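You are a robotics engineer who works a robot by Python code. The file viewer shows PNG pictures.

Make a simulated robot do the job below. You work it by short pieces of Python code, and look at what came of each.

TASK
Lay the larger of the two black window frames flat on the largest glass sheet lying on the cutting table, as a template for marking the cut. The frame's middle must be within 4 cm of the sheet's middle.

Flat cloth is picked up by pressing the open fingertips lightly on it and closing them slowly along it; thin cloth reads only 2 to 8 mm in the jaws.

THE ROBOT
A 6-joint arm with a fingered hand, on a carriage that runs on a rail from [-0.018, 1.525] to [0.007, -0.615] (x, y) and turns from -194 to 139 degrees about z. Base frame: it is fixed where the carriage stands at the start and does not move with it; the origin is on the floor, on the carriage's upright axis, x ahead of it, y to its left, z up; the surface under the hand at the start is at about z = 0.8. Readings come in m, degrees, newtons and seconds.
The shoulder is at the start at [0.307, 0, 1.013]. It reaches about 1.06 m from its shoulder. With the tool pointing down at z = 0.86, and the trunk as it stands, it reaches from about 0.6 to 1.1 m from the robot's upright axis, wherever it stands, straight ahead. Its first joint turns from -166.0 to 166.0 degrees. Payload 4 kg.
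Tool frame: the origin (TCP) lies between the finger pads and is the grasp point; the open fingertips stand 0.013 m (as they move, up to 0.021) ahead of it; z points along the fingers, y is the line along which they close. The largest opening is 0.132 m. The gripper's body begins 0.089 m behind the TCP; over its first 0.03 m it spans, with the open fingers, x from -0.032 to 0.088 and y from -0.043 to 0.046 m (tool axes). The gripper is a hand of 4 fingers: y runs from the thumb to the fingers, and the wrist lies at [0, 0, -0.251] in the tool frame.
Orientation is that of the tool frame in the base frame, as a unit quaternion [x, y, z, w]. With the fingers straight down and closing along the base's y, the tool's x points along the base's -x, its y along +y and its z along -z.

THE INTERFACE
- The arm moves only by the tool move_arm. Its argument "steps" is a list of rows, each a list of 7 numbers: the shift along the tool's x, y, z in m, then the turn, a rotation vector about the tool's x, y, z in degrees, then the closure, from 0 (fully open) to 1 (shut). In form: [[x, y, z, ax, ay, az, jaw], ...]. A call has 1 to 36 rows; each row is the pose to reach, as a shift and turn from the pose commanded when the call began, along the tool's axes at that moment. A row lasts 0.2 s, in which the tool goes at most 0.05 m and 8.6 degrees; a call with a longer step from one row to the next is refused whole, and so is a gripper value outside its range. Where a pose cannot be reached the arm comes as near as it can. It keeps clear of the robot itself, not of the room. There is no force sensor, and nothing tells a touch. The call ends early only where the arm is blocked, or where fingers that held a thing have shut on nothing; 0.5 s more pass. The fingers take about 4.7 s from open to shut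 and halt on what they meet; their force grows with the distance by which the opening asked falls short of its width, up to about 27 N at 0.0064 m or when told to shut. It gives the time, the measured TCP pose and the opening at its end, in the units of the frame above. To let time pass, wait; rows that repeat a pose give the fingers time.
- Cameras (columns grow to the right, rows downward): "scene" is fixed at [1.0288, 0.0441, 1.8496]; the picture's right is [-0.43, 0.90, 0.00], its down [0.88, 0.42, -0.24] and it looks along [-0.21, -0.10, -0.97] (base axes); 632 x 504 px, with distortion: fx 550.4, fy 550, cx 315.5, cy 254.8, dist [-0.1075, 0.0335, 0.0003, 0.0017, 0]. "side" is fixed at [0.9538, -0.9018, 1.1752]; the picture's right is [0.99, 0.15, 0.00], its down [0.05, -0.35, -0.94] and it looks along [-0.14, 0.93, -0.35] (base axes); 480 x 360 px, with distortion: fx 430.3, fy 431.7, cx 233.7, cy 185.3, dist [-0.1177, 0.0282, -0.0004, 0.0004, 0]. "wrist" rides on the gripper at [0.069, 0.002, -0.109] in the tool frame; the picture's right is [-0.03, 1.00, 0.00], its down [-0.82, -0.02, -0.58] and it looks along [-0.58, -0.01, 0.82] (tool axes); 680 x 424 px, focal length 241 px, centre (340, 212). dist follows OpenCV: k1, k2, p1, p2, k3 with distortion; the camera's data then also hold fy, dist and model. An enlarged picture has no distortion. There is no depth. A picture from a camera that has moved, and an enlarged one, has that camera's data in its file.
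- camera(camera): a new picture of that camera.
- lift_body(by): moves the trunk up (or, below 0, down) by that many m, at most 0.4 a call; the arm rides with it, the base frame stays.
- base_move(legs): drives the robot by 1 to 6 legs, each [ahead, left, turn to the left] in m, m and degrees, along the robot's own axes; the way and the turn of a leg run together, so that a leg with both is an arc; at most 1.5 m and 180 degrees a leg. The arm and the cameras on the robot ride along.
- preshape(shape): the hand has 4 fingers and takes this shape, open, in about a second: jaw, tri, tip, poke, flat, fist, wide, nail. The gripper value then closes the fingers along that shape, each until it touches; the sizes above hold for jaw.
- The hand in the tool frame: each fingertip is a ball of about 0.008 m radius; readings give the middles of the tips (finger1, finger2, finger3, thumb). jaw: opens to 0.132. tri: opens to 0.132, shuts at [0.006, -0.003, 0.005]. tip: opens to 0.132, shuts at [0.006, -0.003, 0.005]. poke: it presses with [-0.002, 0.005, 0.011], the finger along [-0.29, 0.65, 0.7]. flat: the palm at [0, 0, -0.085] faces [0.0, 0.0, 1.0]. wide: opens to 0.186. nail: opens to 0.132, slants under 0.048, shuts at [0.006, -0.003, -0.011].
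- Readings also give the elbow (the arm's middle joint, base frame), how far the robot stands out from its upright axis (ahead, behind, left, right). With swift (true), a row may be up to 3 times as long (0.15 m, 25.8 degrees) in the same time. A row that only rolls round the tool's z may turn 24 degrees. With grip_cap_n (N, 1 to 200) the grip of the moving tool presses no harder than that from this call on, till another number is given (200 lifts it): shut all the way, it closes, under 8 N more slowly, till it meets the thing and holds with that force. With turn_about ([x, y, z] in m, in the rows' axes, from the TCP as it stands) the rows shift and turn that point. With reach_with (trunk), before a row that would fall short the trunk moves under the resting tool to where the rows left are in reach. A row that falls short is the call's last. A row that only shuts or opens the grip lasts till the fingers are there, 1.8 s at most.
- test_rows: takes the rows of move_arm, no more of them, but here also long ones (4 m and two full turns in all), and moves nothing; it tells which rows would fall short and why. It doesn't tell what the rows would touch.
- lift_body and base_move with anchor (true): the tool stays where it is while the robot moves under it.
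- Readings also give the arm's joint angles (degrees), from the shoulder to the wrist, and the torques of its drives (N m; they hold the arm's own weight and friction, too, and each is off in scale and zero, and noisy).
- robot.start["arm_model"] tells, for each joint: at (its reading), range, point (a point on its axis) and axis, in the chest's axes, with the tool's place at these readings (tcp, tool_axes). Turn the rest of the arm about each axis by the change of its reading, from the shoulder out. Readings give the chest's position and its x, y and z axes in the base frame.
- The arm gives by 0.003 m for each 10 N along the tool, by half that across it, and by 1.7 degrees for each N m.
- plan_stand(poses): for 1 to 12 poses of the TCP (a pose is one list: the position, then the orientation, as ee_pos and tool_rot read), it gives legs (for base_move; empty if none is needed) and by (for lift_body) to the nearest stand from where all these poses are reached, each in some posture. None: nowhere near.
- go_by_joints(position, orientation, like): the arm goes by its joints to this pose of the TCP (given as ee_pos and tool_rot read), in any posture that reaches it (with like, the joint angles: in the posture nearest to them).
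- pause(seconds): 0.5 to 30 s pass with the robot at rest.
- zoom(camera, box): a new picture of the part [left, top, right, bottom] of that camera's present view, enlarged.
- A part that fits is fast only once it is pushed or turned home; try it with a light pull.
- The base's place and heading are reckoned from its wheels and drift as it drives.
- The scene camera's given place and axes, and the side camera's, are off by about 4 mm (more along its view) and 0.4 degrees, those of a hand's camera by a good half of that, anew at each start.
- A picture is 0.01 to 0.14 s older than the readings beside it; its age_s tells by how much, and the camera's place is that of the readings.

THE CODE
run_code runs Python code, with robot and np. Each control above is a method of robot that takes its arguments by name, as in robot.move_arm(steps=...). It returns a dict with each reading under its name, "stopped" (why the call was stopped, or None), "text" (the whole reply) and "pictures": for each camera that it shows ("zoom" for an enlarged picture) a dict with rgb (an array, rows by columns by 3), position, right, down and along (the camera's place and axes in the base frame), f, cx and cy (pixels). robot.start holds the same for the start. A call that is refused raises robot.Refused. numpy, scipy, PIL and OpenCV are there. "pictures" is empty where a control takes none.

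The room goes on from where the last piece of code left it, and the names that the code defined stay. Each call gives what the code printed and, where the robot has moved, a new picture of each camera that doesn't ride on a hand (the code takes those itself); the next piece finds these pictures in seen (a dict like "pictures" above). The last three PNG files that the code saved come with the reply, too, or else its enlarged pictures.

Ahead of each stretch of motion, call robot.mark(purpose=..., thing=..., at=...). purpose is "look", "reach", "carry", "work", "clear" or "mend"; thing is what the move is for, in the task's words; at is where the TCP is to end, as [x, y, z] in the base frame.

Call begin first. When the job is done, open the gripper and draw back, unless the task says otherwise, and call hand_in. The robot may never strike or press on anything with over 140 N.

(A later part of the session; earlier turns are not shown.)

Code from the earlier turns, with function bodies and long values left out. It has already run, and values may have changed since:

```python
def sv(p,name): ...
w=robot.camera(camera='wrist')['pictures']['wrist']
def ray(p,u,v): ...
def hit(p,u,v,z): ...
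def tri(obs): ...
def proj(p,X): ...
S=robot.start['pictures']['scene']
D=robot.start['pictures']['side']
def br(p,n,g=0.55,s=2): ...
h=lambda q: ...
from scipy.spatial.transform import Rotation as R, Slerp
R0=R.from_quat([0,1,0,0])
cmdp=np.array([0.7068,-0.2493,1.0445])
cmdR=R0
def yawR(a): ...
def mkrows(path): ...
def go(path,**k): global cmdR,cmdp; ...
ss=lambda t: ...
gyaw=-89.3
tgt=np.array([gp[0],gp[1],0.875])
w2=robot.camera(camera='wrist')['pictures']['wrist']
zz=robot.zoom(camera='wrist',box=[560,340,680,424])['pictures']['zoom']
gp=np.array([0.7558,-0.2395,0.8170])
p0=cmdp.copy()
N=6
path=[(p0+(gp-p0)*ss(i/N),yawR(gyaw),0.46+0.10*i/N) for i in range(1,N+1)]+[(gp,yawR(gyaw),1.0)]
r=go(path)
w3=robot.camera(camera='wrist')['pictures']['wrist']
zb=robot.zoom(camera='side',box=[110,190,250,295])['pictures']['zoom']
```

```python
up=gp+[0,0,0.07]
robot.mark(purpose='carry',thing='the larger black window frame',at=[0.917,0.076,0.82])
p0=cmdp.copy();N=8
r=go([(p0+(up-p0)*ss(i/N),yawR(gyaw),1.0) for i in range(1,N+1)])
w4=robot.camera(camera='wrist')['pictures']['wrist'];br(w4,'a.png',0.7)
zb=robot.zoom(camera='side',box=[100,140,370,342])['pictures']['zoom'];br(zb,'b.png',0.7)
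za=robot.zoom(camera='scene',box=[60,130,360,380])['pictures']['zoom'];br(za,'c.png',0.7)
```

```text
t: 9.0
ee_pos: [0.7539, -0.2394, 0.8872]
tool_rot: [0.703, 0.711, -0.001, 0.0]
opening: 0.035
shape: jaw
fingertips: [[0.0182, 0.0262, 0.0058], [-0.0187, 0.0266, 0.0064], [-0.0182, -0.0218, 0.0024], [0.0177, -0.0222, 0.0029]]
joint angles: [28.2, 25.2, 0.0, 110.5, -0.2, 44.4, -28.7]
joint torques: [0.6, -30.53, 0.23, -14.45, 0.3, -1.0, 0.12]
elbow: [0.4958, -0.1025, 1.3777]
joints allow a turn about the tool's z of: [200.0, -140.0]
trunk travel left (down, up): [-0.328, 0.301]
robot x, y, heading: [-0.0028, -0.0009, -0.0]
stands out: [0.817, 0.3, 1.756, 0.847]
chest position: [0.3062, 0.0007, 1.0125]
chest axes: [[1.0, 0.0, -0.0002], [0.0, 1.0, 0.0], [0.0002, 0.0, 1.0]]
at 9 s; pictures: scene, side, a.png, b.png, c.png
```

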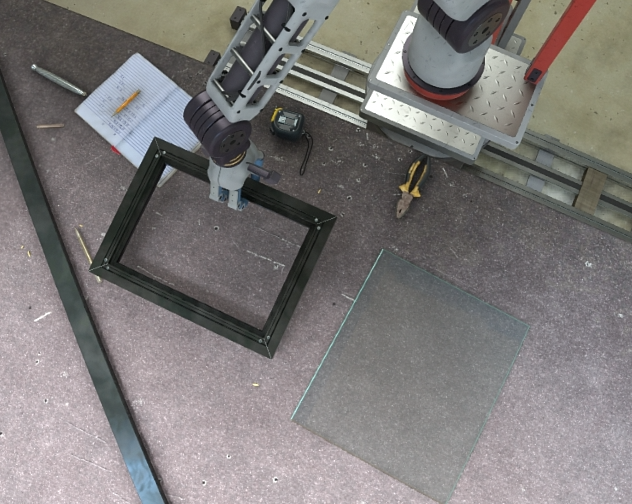

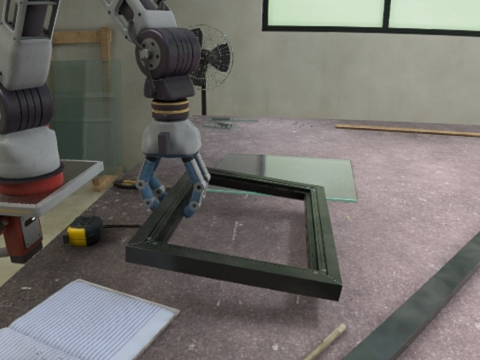

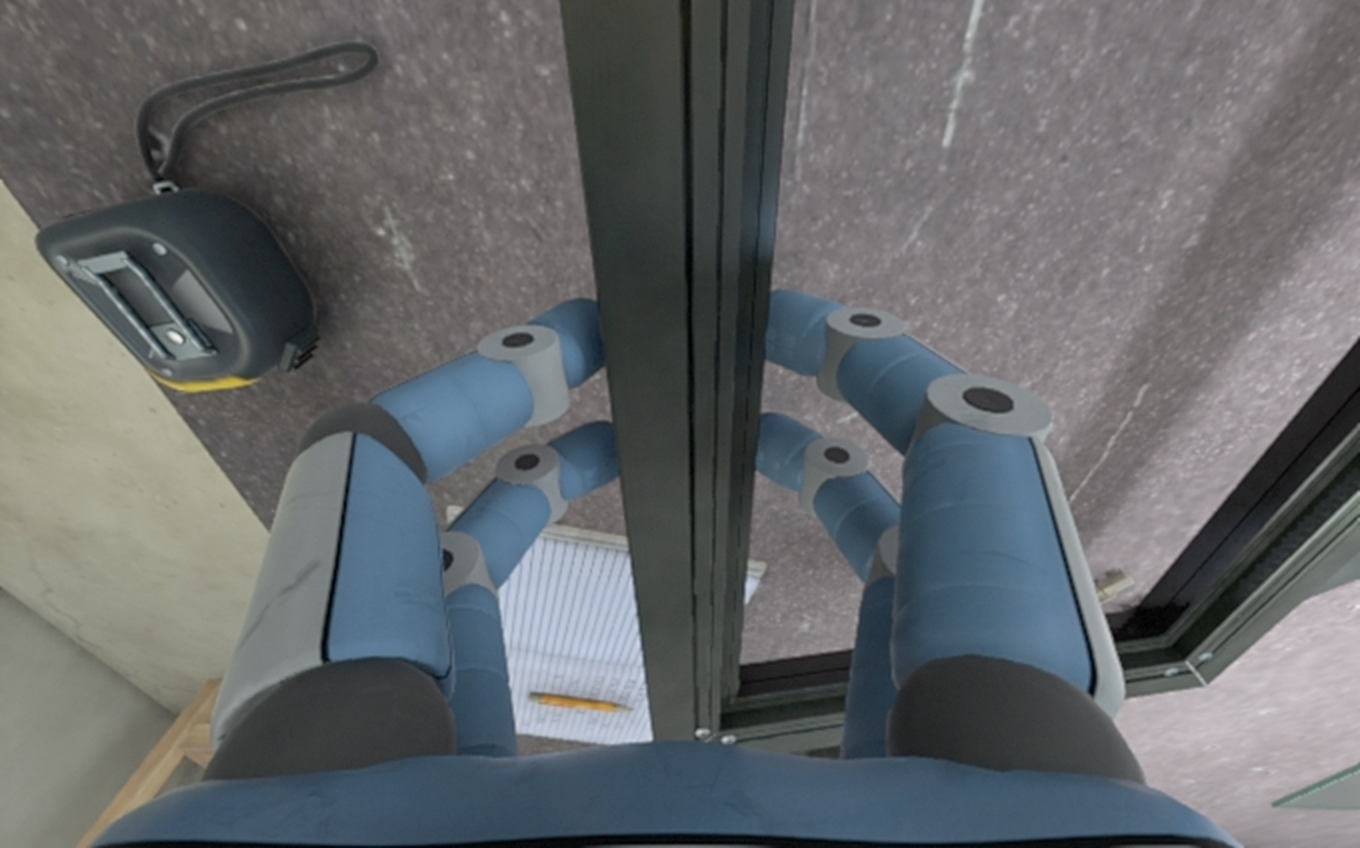

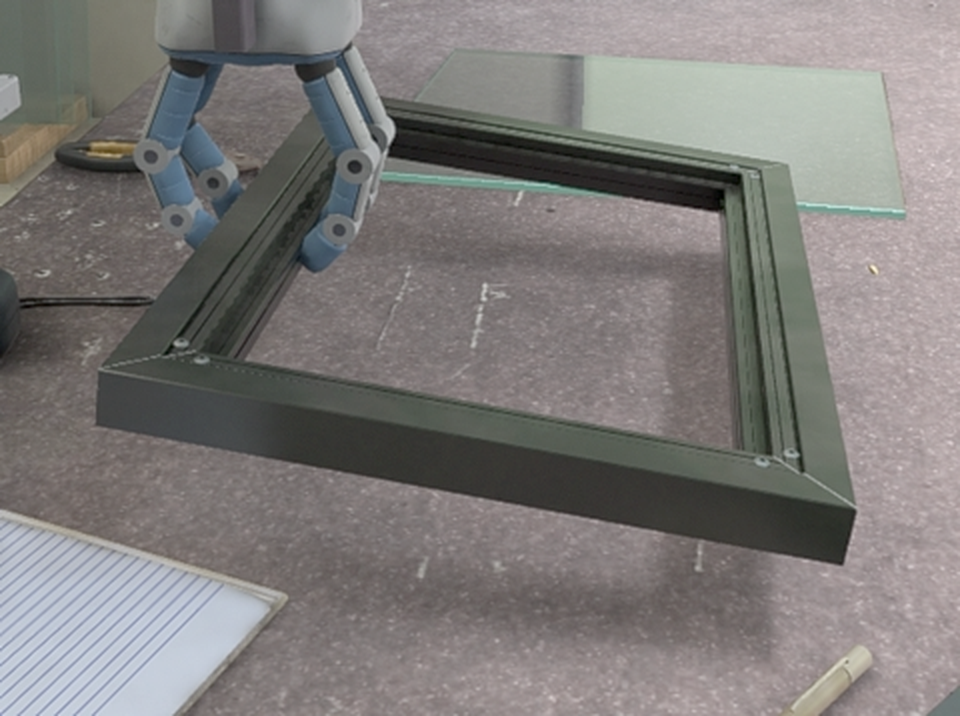

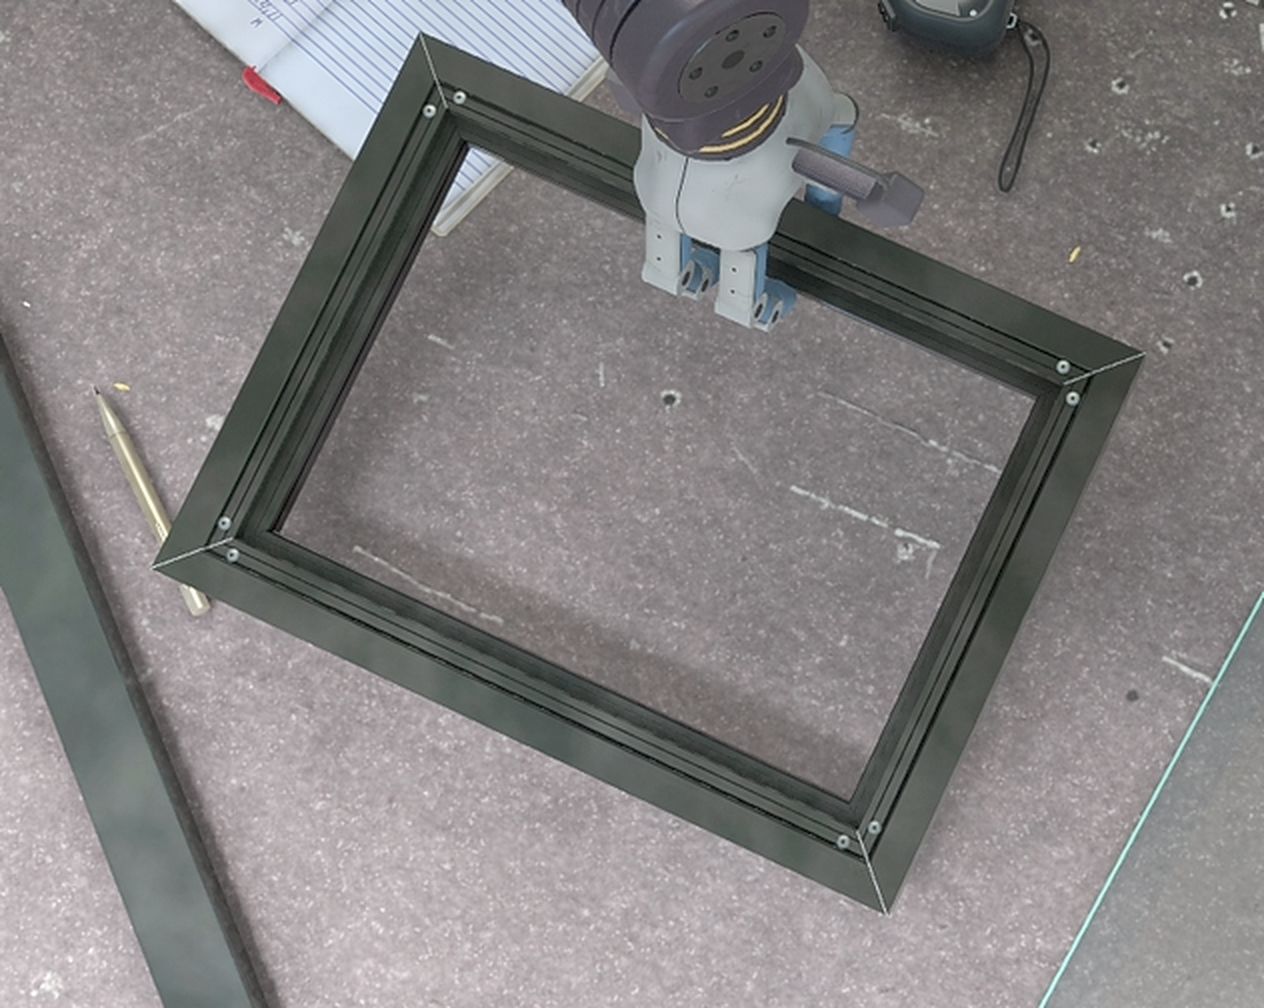

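```python
C=np.array([tri([(za,*h(a)),(zb,*h(b))])[0] for a,b in [((420,32),(100,371)),((153,568),(856,510)),((886,913),(789,164))]])
print(C)
C4=C[0]+C[2]-C[1];print(C4,proj(za,C4)*2)
C=np.vstack([C,C4]);cen=C.mean(0)
n=np.cross(C[1]-C[0],C[2]-C[1]);n/=np.linalg.norm(n);print(cen,n,np.degrees(np.arcsin(n[:2])))
Ct=cmdR.inv().apply(C-cmdp);print(Ct,Ct.mean(0))
sheet=np.array([0.9245,0.1976]);syaw=-3.4
Rend=yawR(syaw)*R.from_euler('x',-5,degrees=True)
off=Rend.apply(Ct.mean(0));pend=np.array([sheet[0]-off[0],sheet[1]-off[1],0.865]);print(pend,Rend.apply(Ct)+pend)
N=22;p0=cmdp.copy();path=[]
for i in range(1,N+1):
    t=i/N;s=ss(t);p=p0+(pend-p0)*s
    p[2]=p0[2]+0.012*ss(t/0.3)+(pend[2]-p0[2]-0.012)*ss((t-0.55)/0.45)
    path.append((p,yawR(gyaw+(syaw-gyaw)*s)*R.from_euler('x',-5*ss(t/0.4),degrees=True),1.0))
for p,q,j in path[::3]:
    W=q.apply(Ct)+p;print(p,W[1],W[:,2].min()-0.024,W[:,0].min())
print(robot.test_rows(steps=mkrows(path))['text'])
```

```text
[[ 0.7406 -0.4305  0.9038]
 [ 1.0212 -0.4268  0.8684]
 [ 1.0158 -0.0488  0.8608]]
[ 0.7352 -0.0525  0.8963] [1142.6637  347.4526]
[ 0.8782 -0.2397  0.8823] [0.1251 0.0216 0.9919] [7.1843 1.2395]
[[-0.1908 -0.0175 -0.0168]
 [-0.1906  0.2631  0.0186]
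 [ 0.1875  0.2623  0.0262]
 [ 0.1872 -0.0183 -0.0093]] [-0.0017  0.1224  0.0047]
[0.9156 0.0756 0.865 ] [[1.105  0.0454 0.8802]
 [1.1215 0.3275 0.8694]
 [0.744  0.3498 0.8618]
 [0.7275 0.0677 0.8726]]
[ 0.7568 -0.2376  0.8877] [ 1.0239 -0.4225  0.8699] 0.8383723715034053 0.7344425349240283
[ 0.7697 -0.212   0.8949] [ 1.0578 -0.3631  0.8862] 0.8545958287037565 0.7245983336938469
[ 0.794  -0.1641  0.899 ] [ 1.109  -0.2461  0.9009] 0.8692787515901856 0.7084623985571028
[ 0.8248 -0.1034  0.899 ] [ 1.15   -0.0923  0.9034] 0.8717722246977483 0.6949844737524588
[ 0.8572 -0.0395  0.8982] [1.1642 0.0685 0.9026] 0.8709803388975981 0.6925543966278845
[0.8864 0.018  0.8873] [1.1527 0.205  0.8917] 0.8601001875215789 0.7032275708995561
[0.9075 0.0596 0.8725] [1.1319 0.2952 0.8768] 0.8452464156430136 0.7193780200912457
[0.9156 0.0756 0.865 ] [1.1215 0.3275 0.8694] 0.8377722246977483 0.727539500172426
every row is in reach
fingertips at the last pose, as now bent (base frame): [[0.898, 0.103, 0.861], [0.934, 0.101, 0.861], [0.931, 0.053, 0.86], [0.895, 0.055, 0.86]]
at 9 s; pictures: scene, side
```

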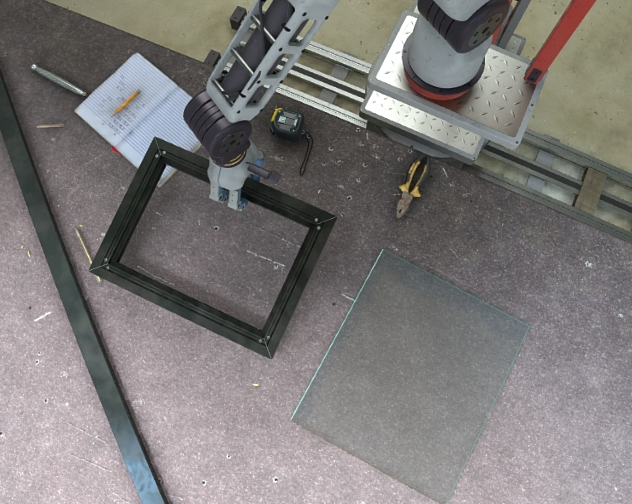

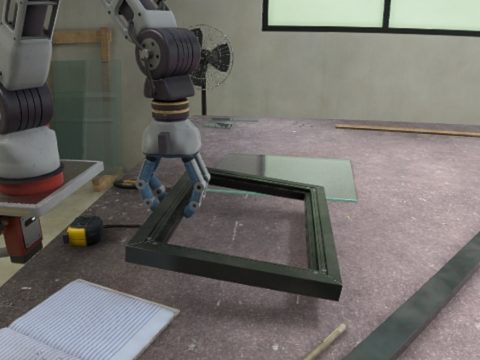

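```python
roll=1.1
Rend=yawR(syaw)*R.from_euler('y',roll,degrees=True)
off=Rend.apply(Ct.mean(0));pend=np.array([sheet[0]-off[0],sheet[1]-off[1],0.878]);print(pend,Rend.apply(Ct)+pend)
N=22;p0=cmdp.copy();path=[]
for i in range(1,N+1):
    t=i/N;s=ss(t);p=p0+(pend-p0)*s
    p[2]=p0[2]+0.02*ss(t/0.3)+(pend[2]-p0[2]-0.02)*ss((t-0.6)/0.4)
    path.append((p,yawR(gyaw+(syaw-gyaw)*s)*R.from_euler('y',roll*s,degrees=True),1.0))
robot.mark(purpose='carry',thing='the larger black window frame',at=[float(pend[0]),float(pend[1]),0.819])
r=go(path)
w5=robot.camera(camera='wrist')['pictures']['wrist'];br(w5,'a.png',0.7)
zb=robot.zoom(camera='side',box=[180,90,380,240])['pictures']['zoom'];br(zb,'b.png',0.7)
za=robot.zoom(camera='scene',box=[270,230,560,504])['pictures']['zoom'];br(za,'c.png',0.7)
```

```text
[0.9157 0.0755 0.878 ] [[1.1054 0.0467 0.8912]
 [1.1211 0.3269 0.8557]
 [0.7436 0.3485 0.8554]
 [0.7279 0.0683 0.8909]]
t: 13.9
ee_pos: [0.9157, 0.0734, 0.8765]
tool_rot: [0.03, 1.0, 0.001, -0.009]
opening: 0.0343
shape: jaw
fingertips: [[0.0179, 0.0257, 0.005], [-0.018, 0.0249, 0.0048], [-0.0183, -0.0233, 0.0036], [0.019, -0.0235, 0.0041]]
joint angles: [-6.8, 38.1, 0.0, 88.9, 0.4, 54.1, -80.0]
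joint torques: [0.5, -37.57, 0.17, -15.05, 0.56, -0.18, 0.11]
elbow: [0.5977, 0.0348, 1.3188]
joints allow a turn about the tool's z of: [250.0, -90.0]
trunk travel left (down, up): [-0.328, 0.301]
robot x, y, heading: [-0.0028, -0.0009, -0.0]
stands out: [0.972, 0.3, 1.756, 0.847]
chest position: [0.3062, 0.0008, 1.0125]
chest axes: [[1.0, 0.0, -0.0002], [0.0, 1.0, 0.0], [0.0002, 0.0, 1.0]]
at 14 s; pictures: scene, side, a.png, b.png, c.png
```

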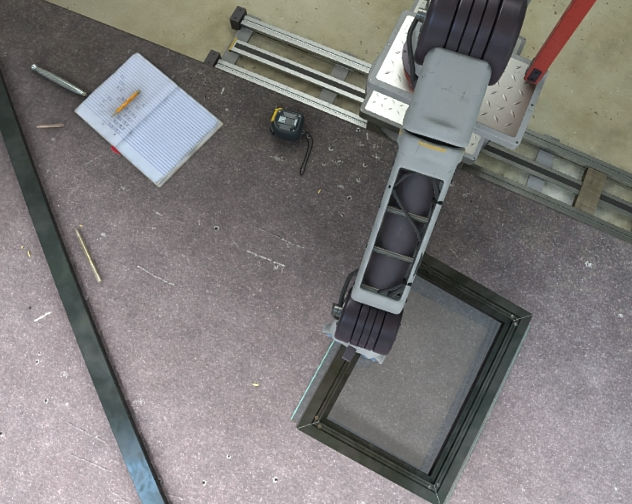

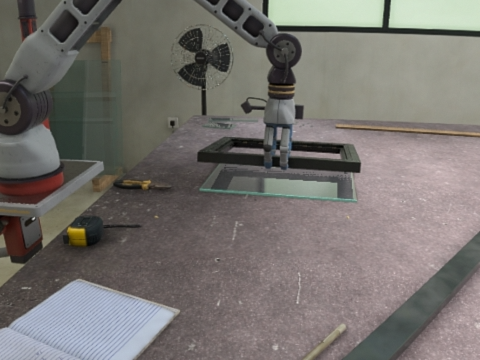

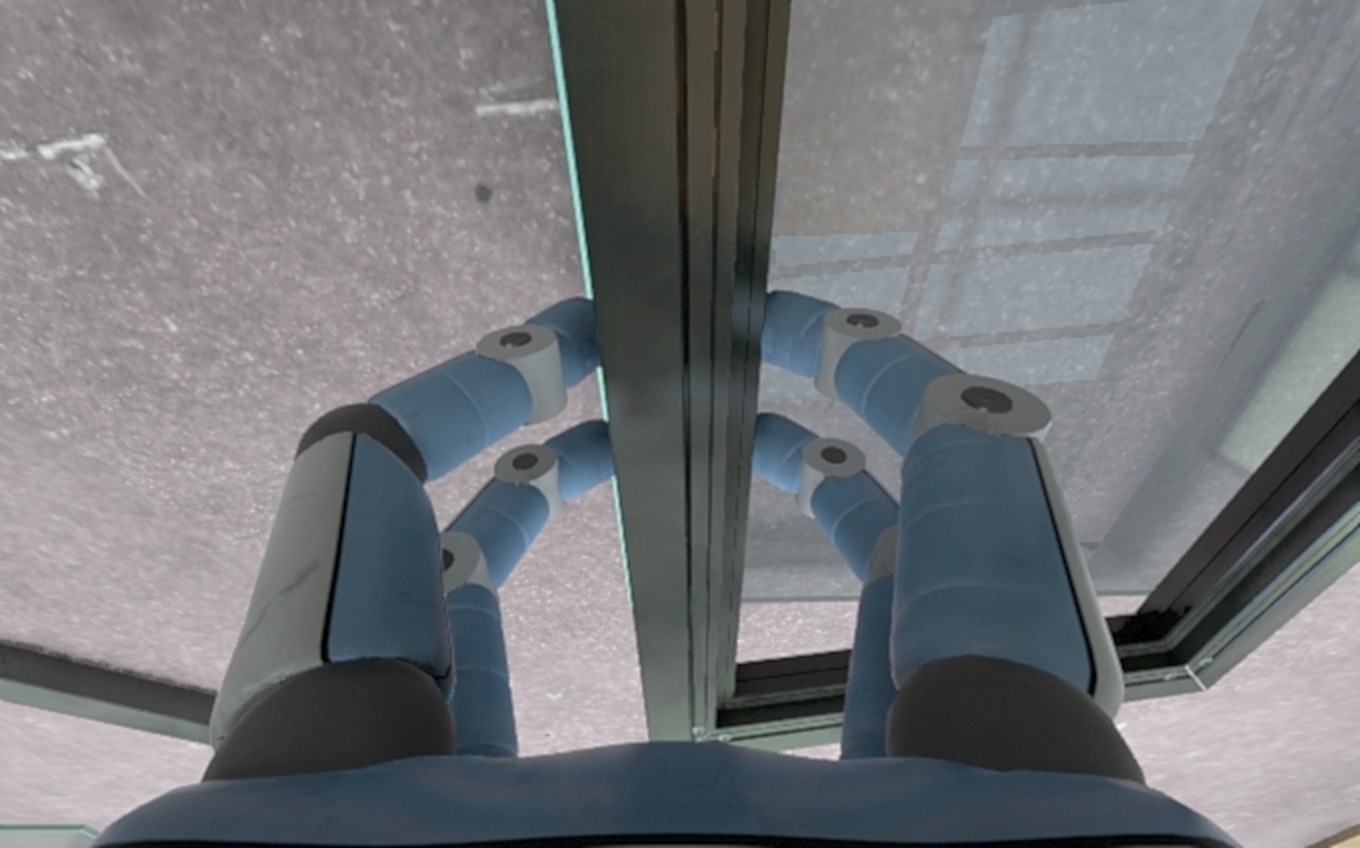

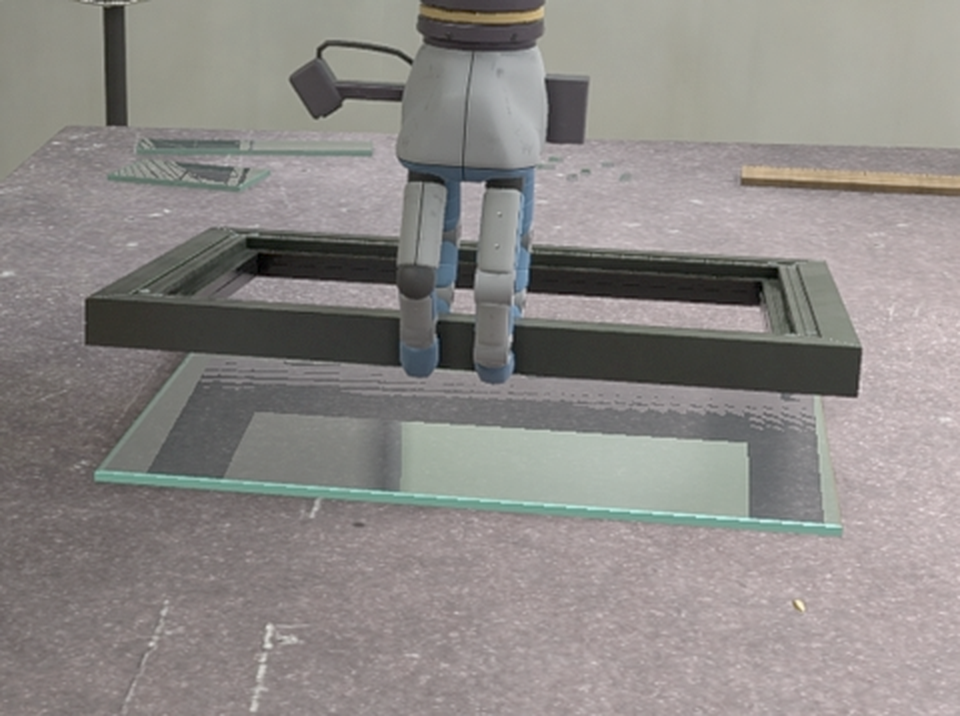

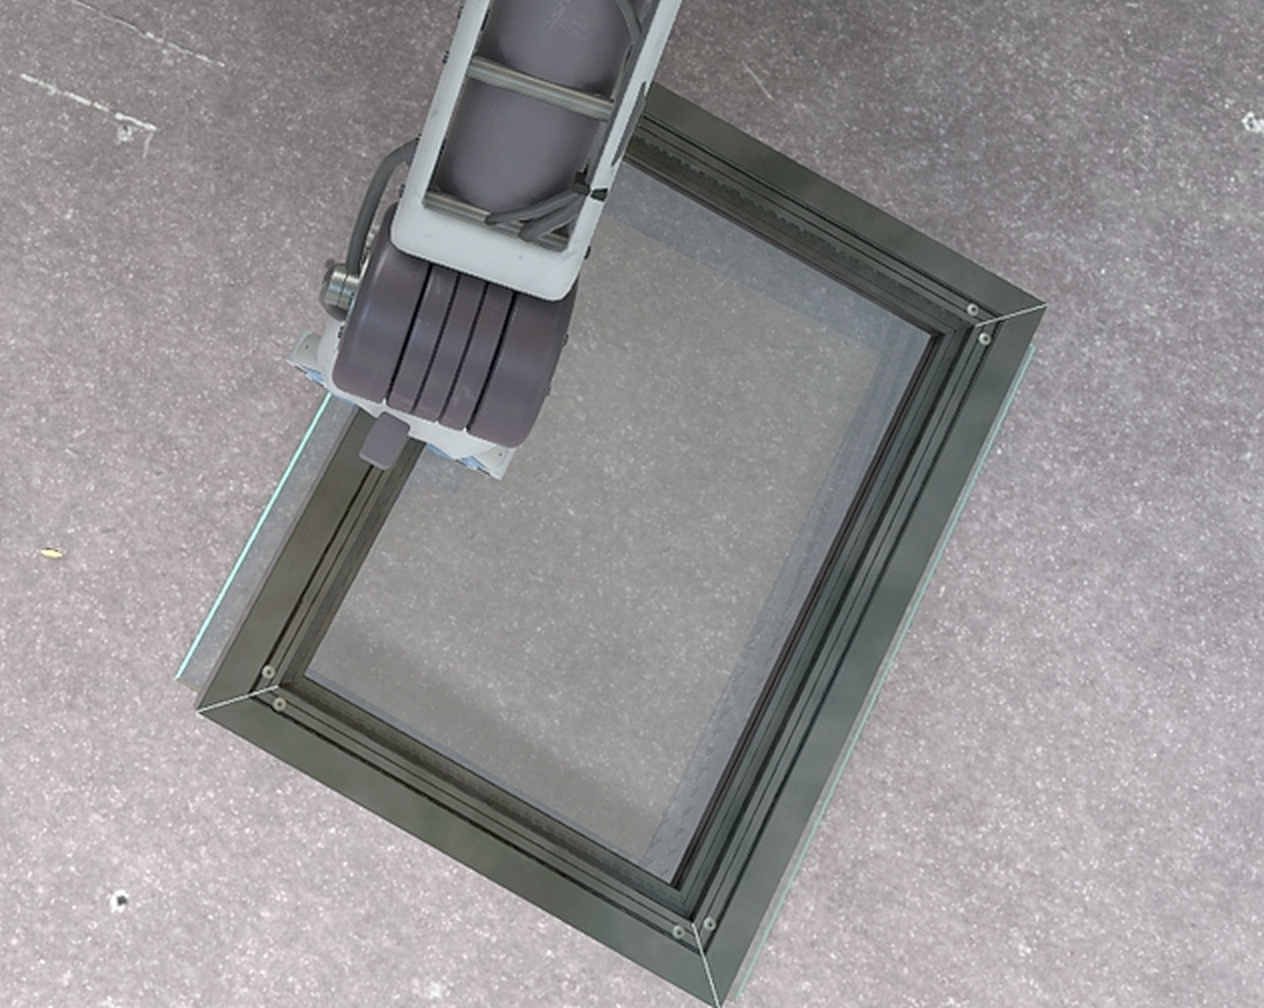

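```python
C=np.array([tri([(za,*h(a)),(zb,*h(b))])[0] for a,b in [((197,711),(861,348)),((722,1012),(826,262)),((1046,305),(212,227))]])
print(C,(C[0]+C[2])/2)
for q in [(0,826),(85,826),(100,836)]: print(hit(w5,*h(q),0.80))
zz=robot.zoom(camera='wrist',box=[0,360,110,424])['pictures']['zoom'];br(zz,'a.png',0.9)
# table's far edge
for q in [(1300,848),(1360,822)]: print(hit(w5,*h(q),0.80))
for q in [(1240,838),(1360,765),(0,745),(110,810)]: print(hit(w,*h(q),0.80))
```

```text
[[1.1012 0.0438 0.8884]
 [1.1192 0.3257 0.8561]
 [0.7391 0.3487 0.8573]] [0.9201 0.1962 0.8729]
[ 1.4247 -0.6948  0.8   ]
[ 1.4335 -0.6061  0.8   ]
[ 1.4635 -0.6132  0.8   ]
[1.6401 0.7476 0.8   ]
[1.5568 0.7592 0.8   ]
[2.0838 1.0041 0.8   ]
[1.6713 0.9555 0.8   ]
[ 1.5273 -1.4301  0.8   ]
[ 1.8391 -1.464   0.8   ]
at 14 s; pictures: a.png
```

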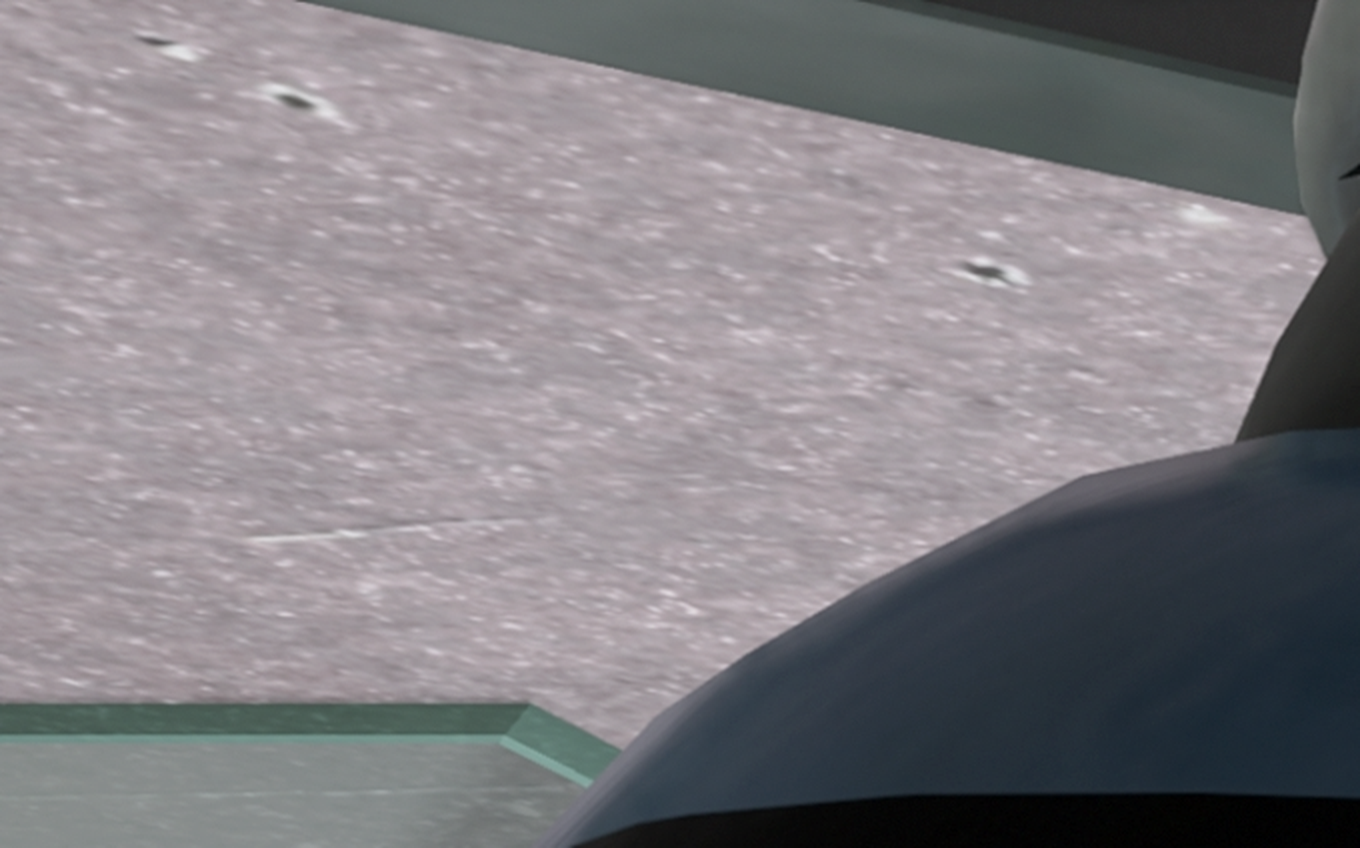

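```python
p0=cmdp.copy();pl=np.array([p0[0]+0.004,p0[1]+0.0015,0.8195]);N=14
robot.mark(purpose='carry',thing='the larger black window frame',at=pl.tolist())
path=[]
for i in range(1,N+1):
    t=i/N;p=p0+(pl-p0)*ss(t/0.35);p[2]=p0[2]+(pl[2]-p0[2])*(0.5*ss(t)+0.5*np.sin(t*np.pi/2));path.append((p,Rend,1.0))
r=go(path)
w6=robot.camera(camera='wrist')['pictures']['wrist'];br(w6,'a.png',0.7)
zb=robot.zoom(camera='side',box=[180,90,380,240])['pictures']['zoom'];br(zb,'b.png',0.7)
zc=robot.zoom(camera='side',box=[240,150,320,210])['pictures']['zoom'];br(zc,'c.png',0.7)
```

```text
t: 16.9
ee_pos: [0.918, 0.0756, 0.8196]
tool_rot: [0.03, 1.0, 0.0, -0.009]
opening: 0.0343
shape: jaw
fingertips: [[0.0176, 0.0236, 0.0036], [-0.0179, 0.0228, 0.0037], [-0.0174, -0.025, 0.0051], [0.0189, -0.0251, 0.0051]]
joint angles: [-7.1, 42.8, 0.0, 90.0, 0.3, 48.2, -79.7]
joint torques: [-0.08, -35.85, 0.35, -11.5, 0.29, -0.05, 0.23]
elbow: [0.6213, 0.0396, 1.2967]
joints allow a turn about the tool's z of: [250.0, -90.0]
trunk travel left (down, up): [-0.328, 0.301]
robot x, y, heading: [-0.0028, -0.0009, -0.0]
stands out: [0.976, 0.3, 1.756, 0.847]
chest position: [0.3061, 0.0008, 1.0126]
chest axes: [[1.0, 0.0, 0.0], [0.0, 1.0, 0.0], [0.0, 0.0, 1.0]]
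at 17 s; pictures: scene, side, a.png, b.png, c.png
```

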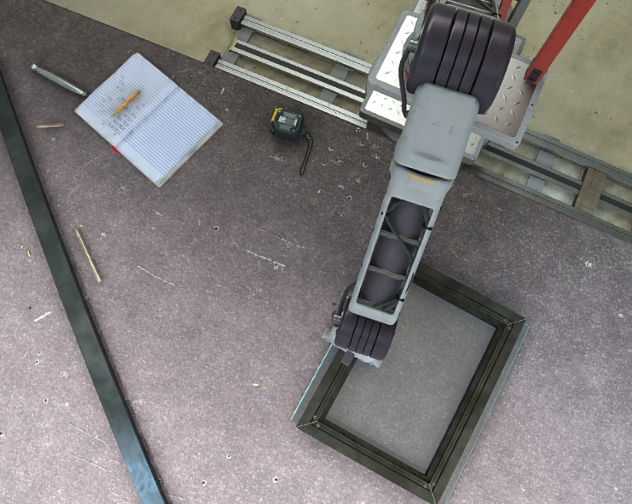

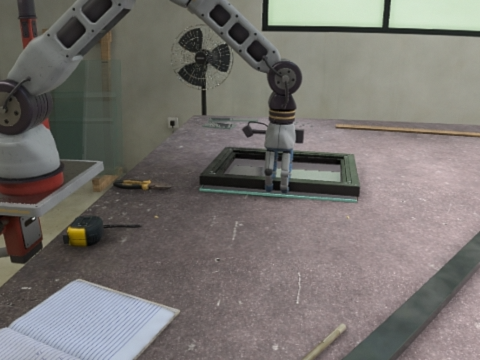

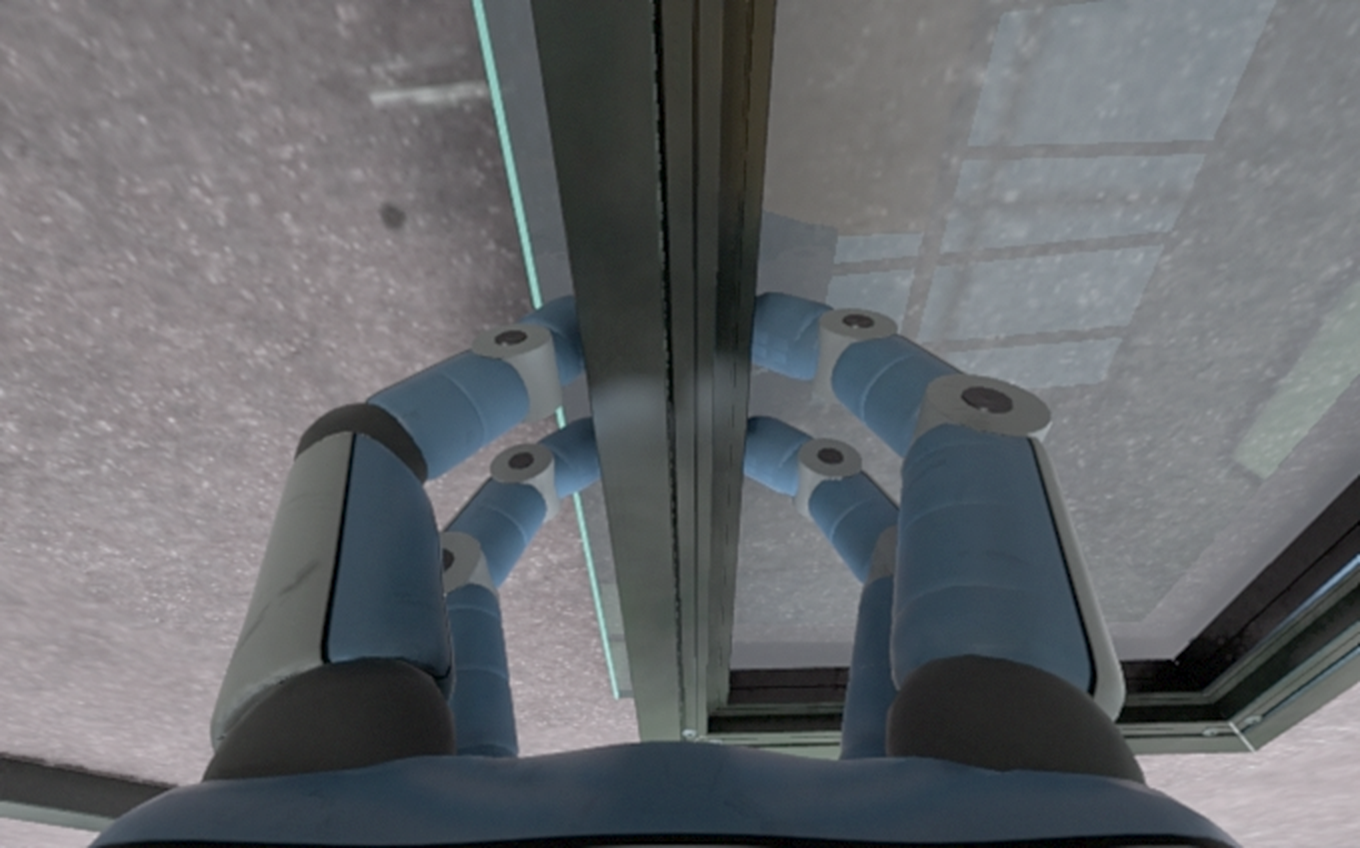

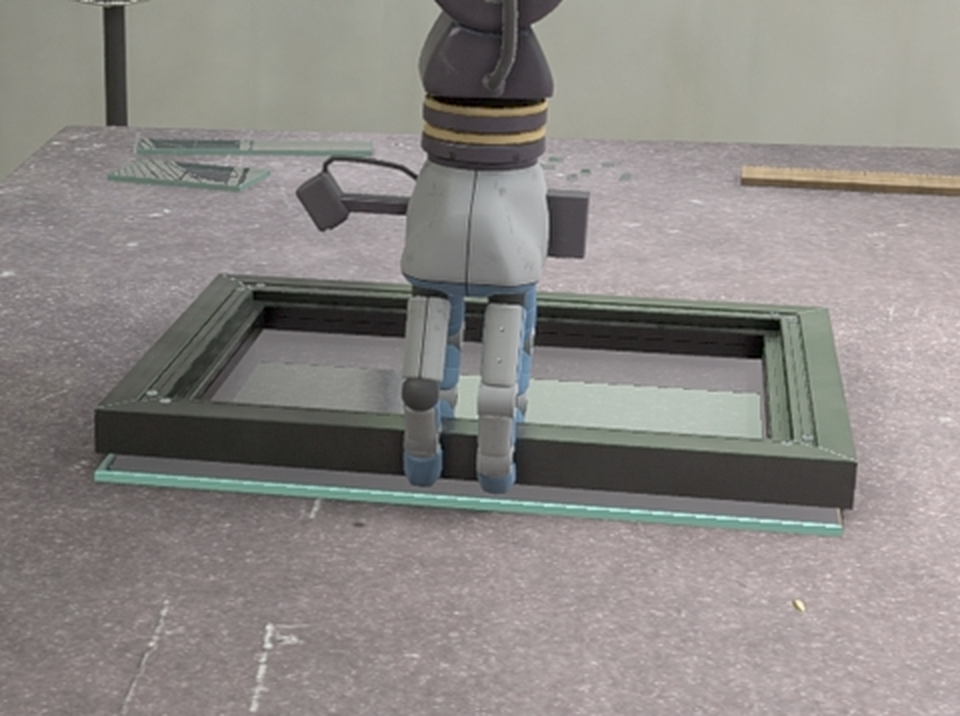

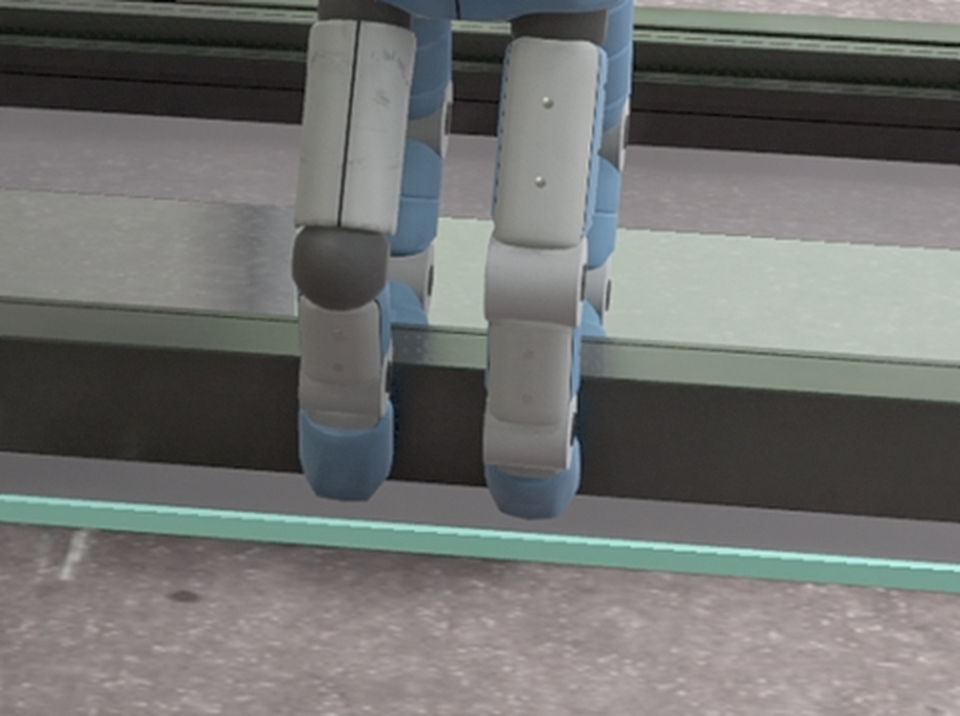

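```python
p0=cmdp.copy();pe=p0+[-0.04,-0.05,0.16];N=12
robot.mark(purpose='clear',thing='the larger black window frame',at=pe.tolist())
path=[(p0,Rend,0.55)]
for i in range(1,N+1):
    t=i/N;p=p0+(pe-p0)*ss((t-0.3)/0.7);p[2]=p0[2]+0.16*ss(t);path.append((p,Rend,0.55*(1-t)))
r=go(path)
zb=robot.zoom(camera='side',box=[180,90,380,240])['pictures']['zoom'];br(zb,'b.png',0.7)
za=robot.zoom(camera='scene',box=[270,230,560,504])['pictures']['zoom'];br(za,'c.png',0.7)
w7=robot.camera(camera='wrist')['pictures']['wrist'];br(w7,'a.png',0.7)
```

```text
t: 21.0
ee_pos: [0.8795, 0.0266, 0.98]
tool_rot: [0.03, 1.0, 0.0, -0.009]
opening: 0.123
shape: jaw
fingertips: [[0.0174, 0.0713, 0.0047], [-0.0182, 0.0725, 0.0056], [-0.0174, -0.0725, 0.006], [0.0187, -0.0708, 0.005]]
joint angles: [-2.6, 26.8, 0.0, 91.3, 0.2, 62.9, -84.0]
joint torques: [-0.23, -27.84, 0.45, -13.06, -0.07, -0.01, 0.14]
elbow: [0.5318, 0.0104, 1.3719]
joints allow a turn about the tool's z of: [250.0, -80.0]
trunk travel left (down, up): [-0.328, 0.301]
robot x, y, heading: [-0.0028, -0.0009, -0.0]
stands out: [0.931, 0.3, 1.756, 0.847]
chest position: [0.306, 0.0008, 1.0125]
chest axes: [[1.0, 0.0, 0.0], [0.0, 1.0, 0.0], [0.0, 0.0, 1.0]]
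at 21 s; pictures: scene, side, b.png, c.png, a.png
```

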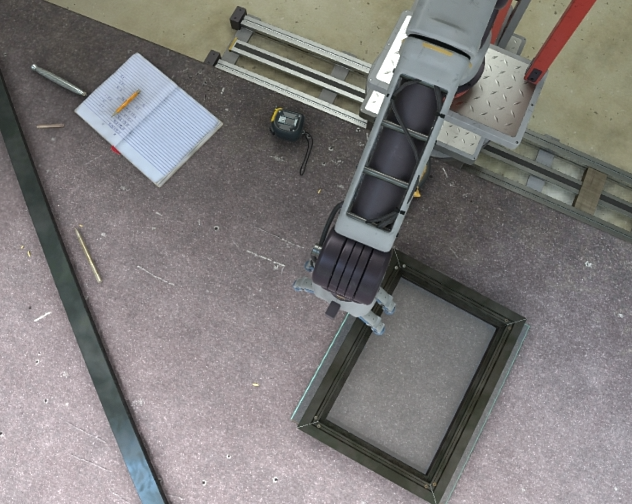

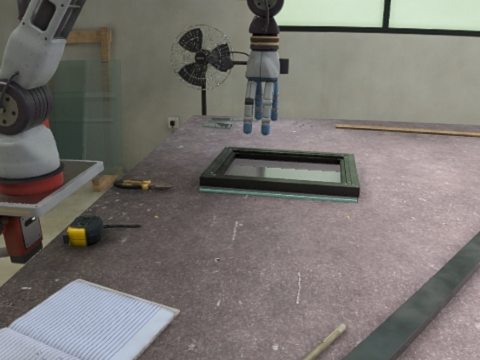

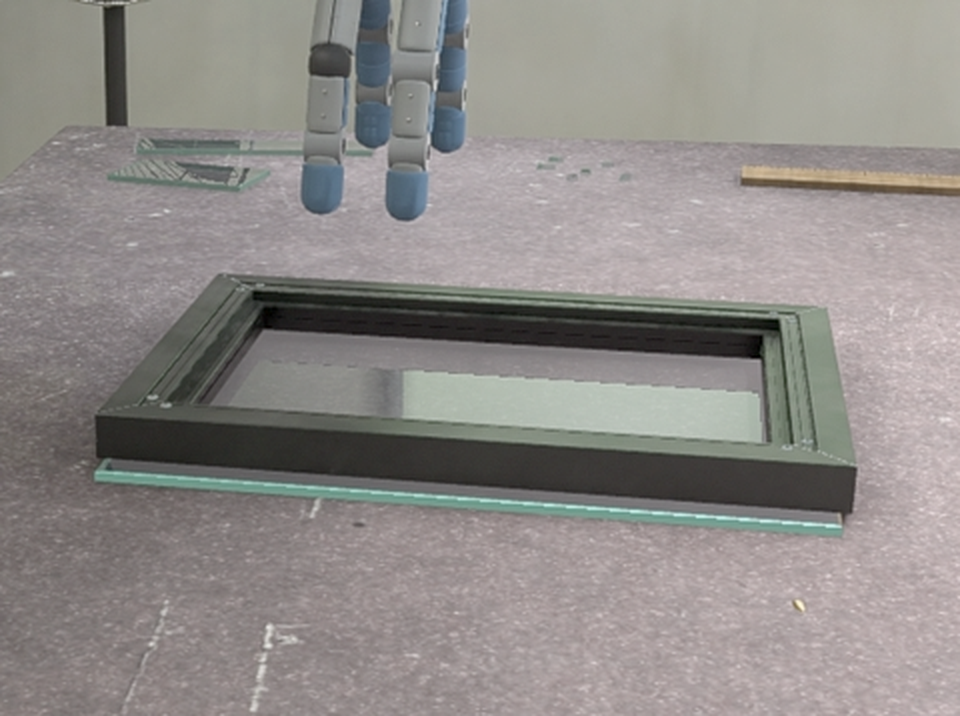

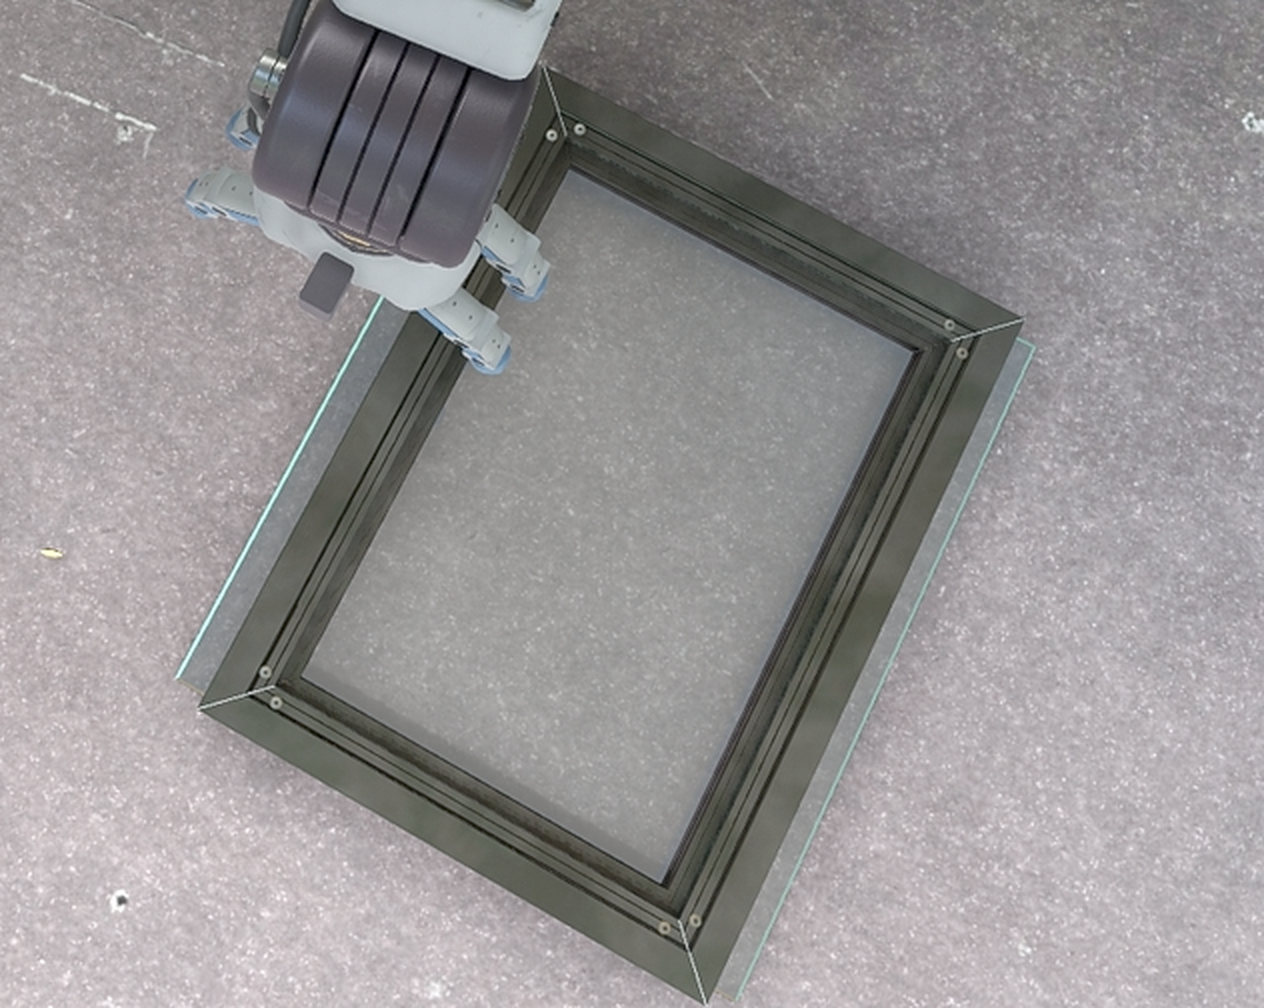

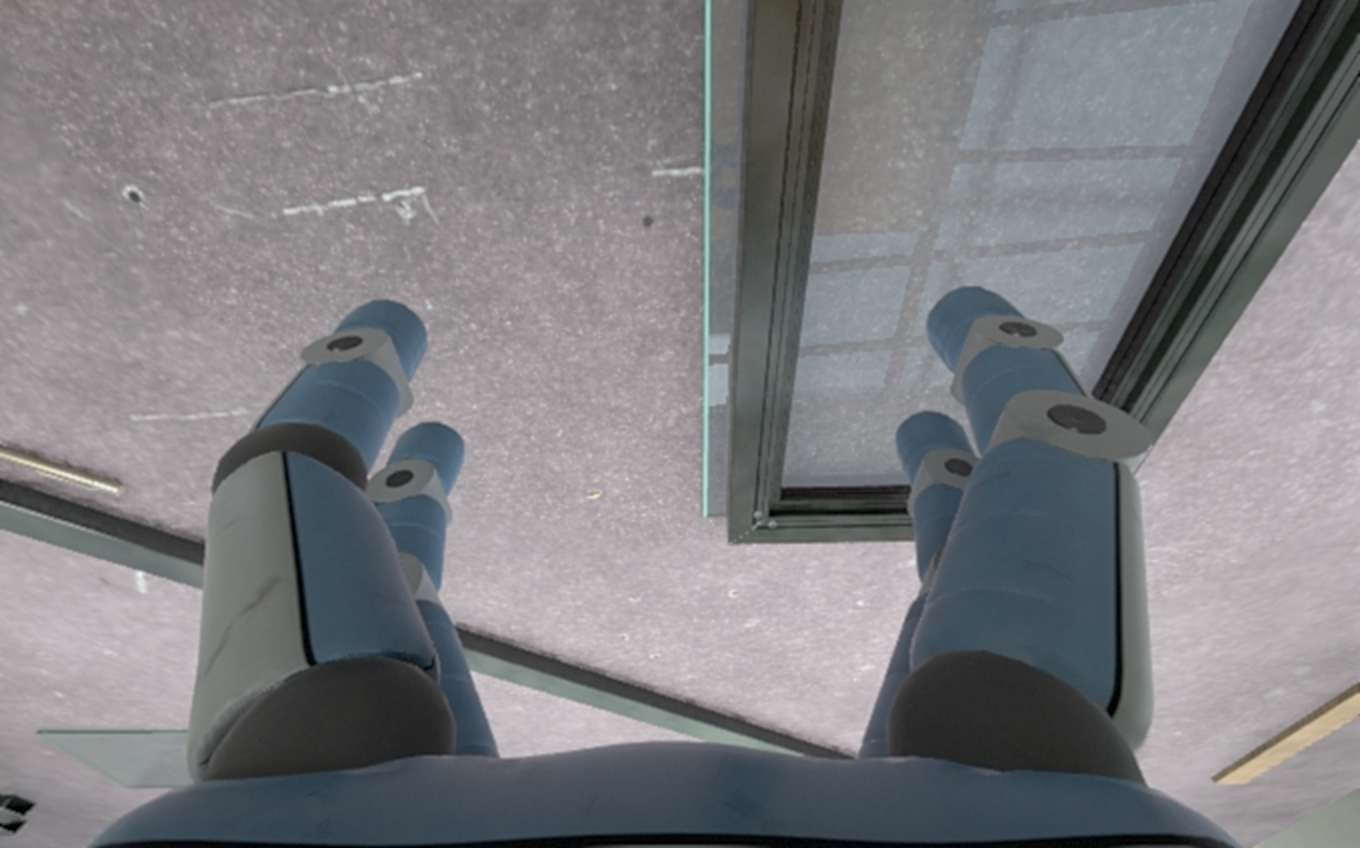

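```python
C=np.array([tri([(za,*h(a)),(zb,*h(b))])[0] for a,b in [((198,710),(857,466)),((706,1005),(827,308)),((1023,320),(219,274)),((545,67),(96,415))]])
G=np.array([hit(za,*h(q),0.803) for q in [(177,678),(1035,347)]])
print(C,C.mean(0),G.mean(0),np.linalg.norm((C.mean(0)-G.mean(0))[:2]))
print([hit(w7,*h(q),0.803) for q in [(38,733),(128,787)]])
```

```text
[[1.1052 0.044  0.8291]
 [1.1224 0.3256 0.8274]
 [0.7429 0.3501 0.826 ]
 [0.725  0.0686 0.8262]] [0.9239 0.1971 0.8272] [0.9246 0.1975 0.803 ] 0.0008347431970784981
[array([ 1.4165, -0.8486,  0.803 ]), array([ 1.5894, -0.8597,  0.803 ])]
at 21 s; pictures: none, as the robot has not moved
```

Request:
hand_in()

```text
Handed in.
```

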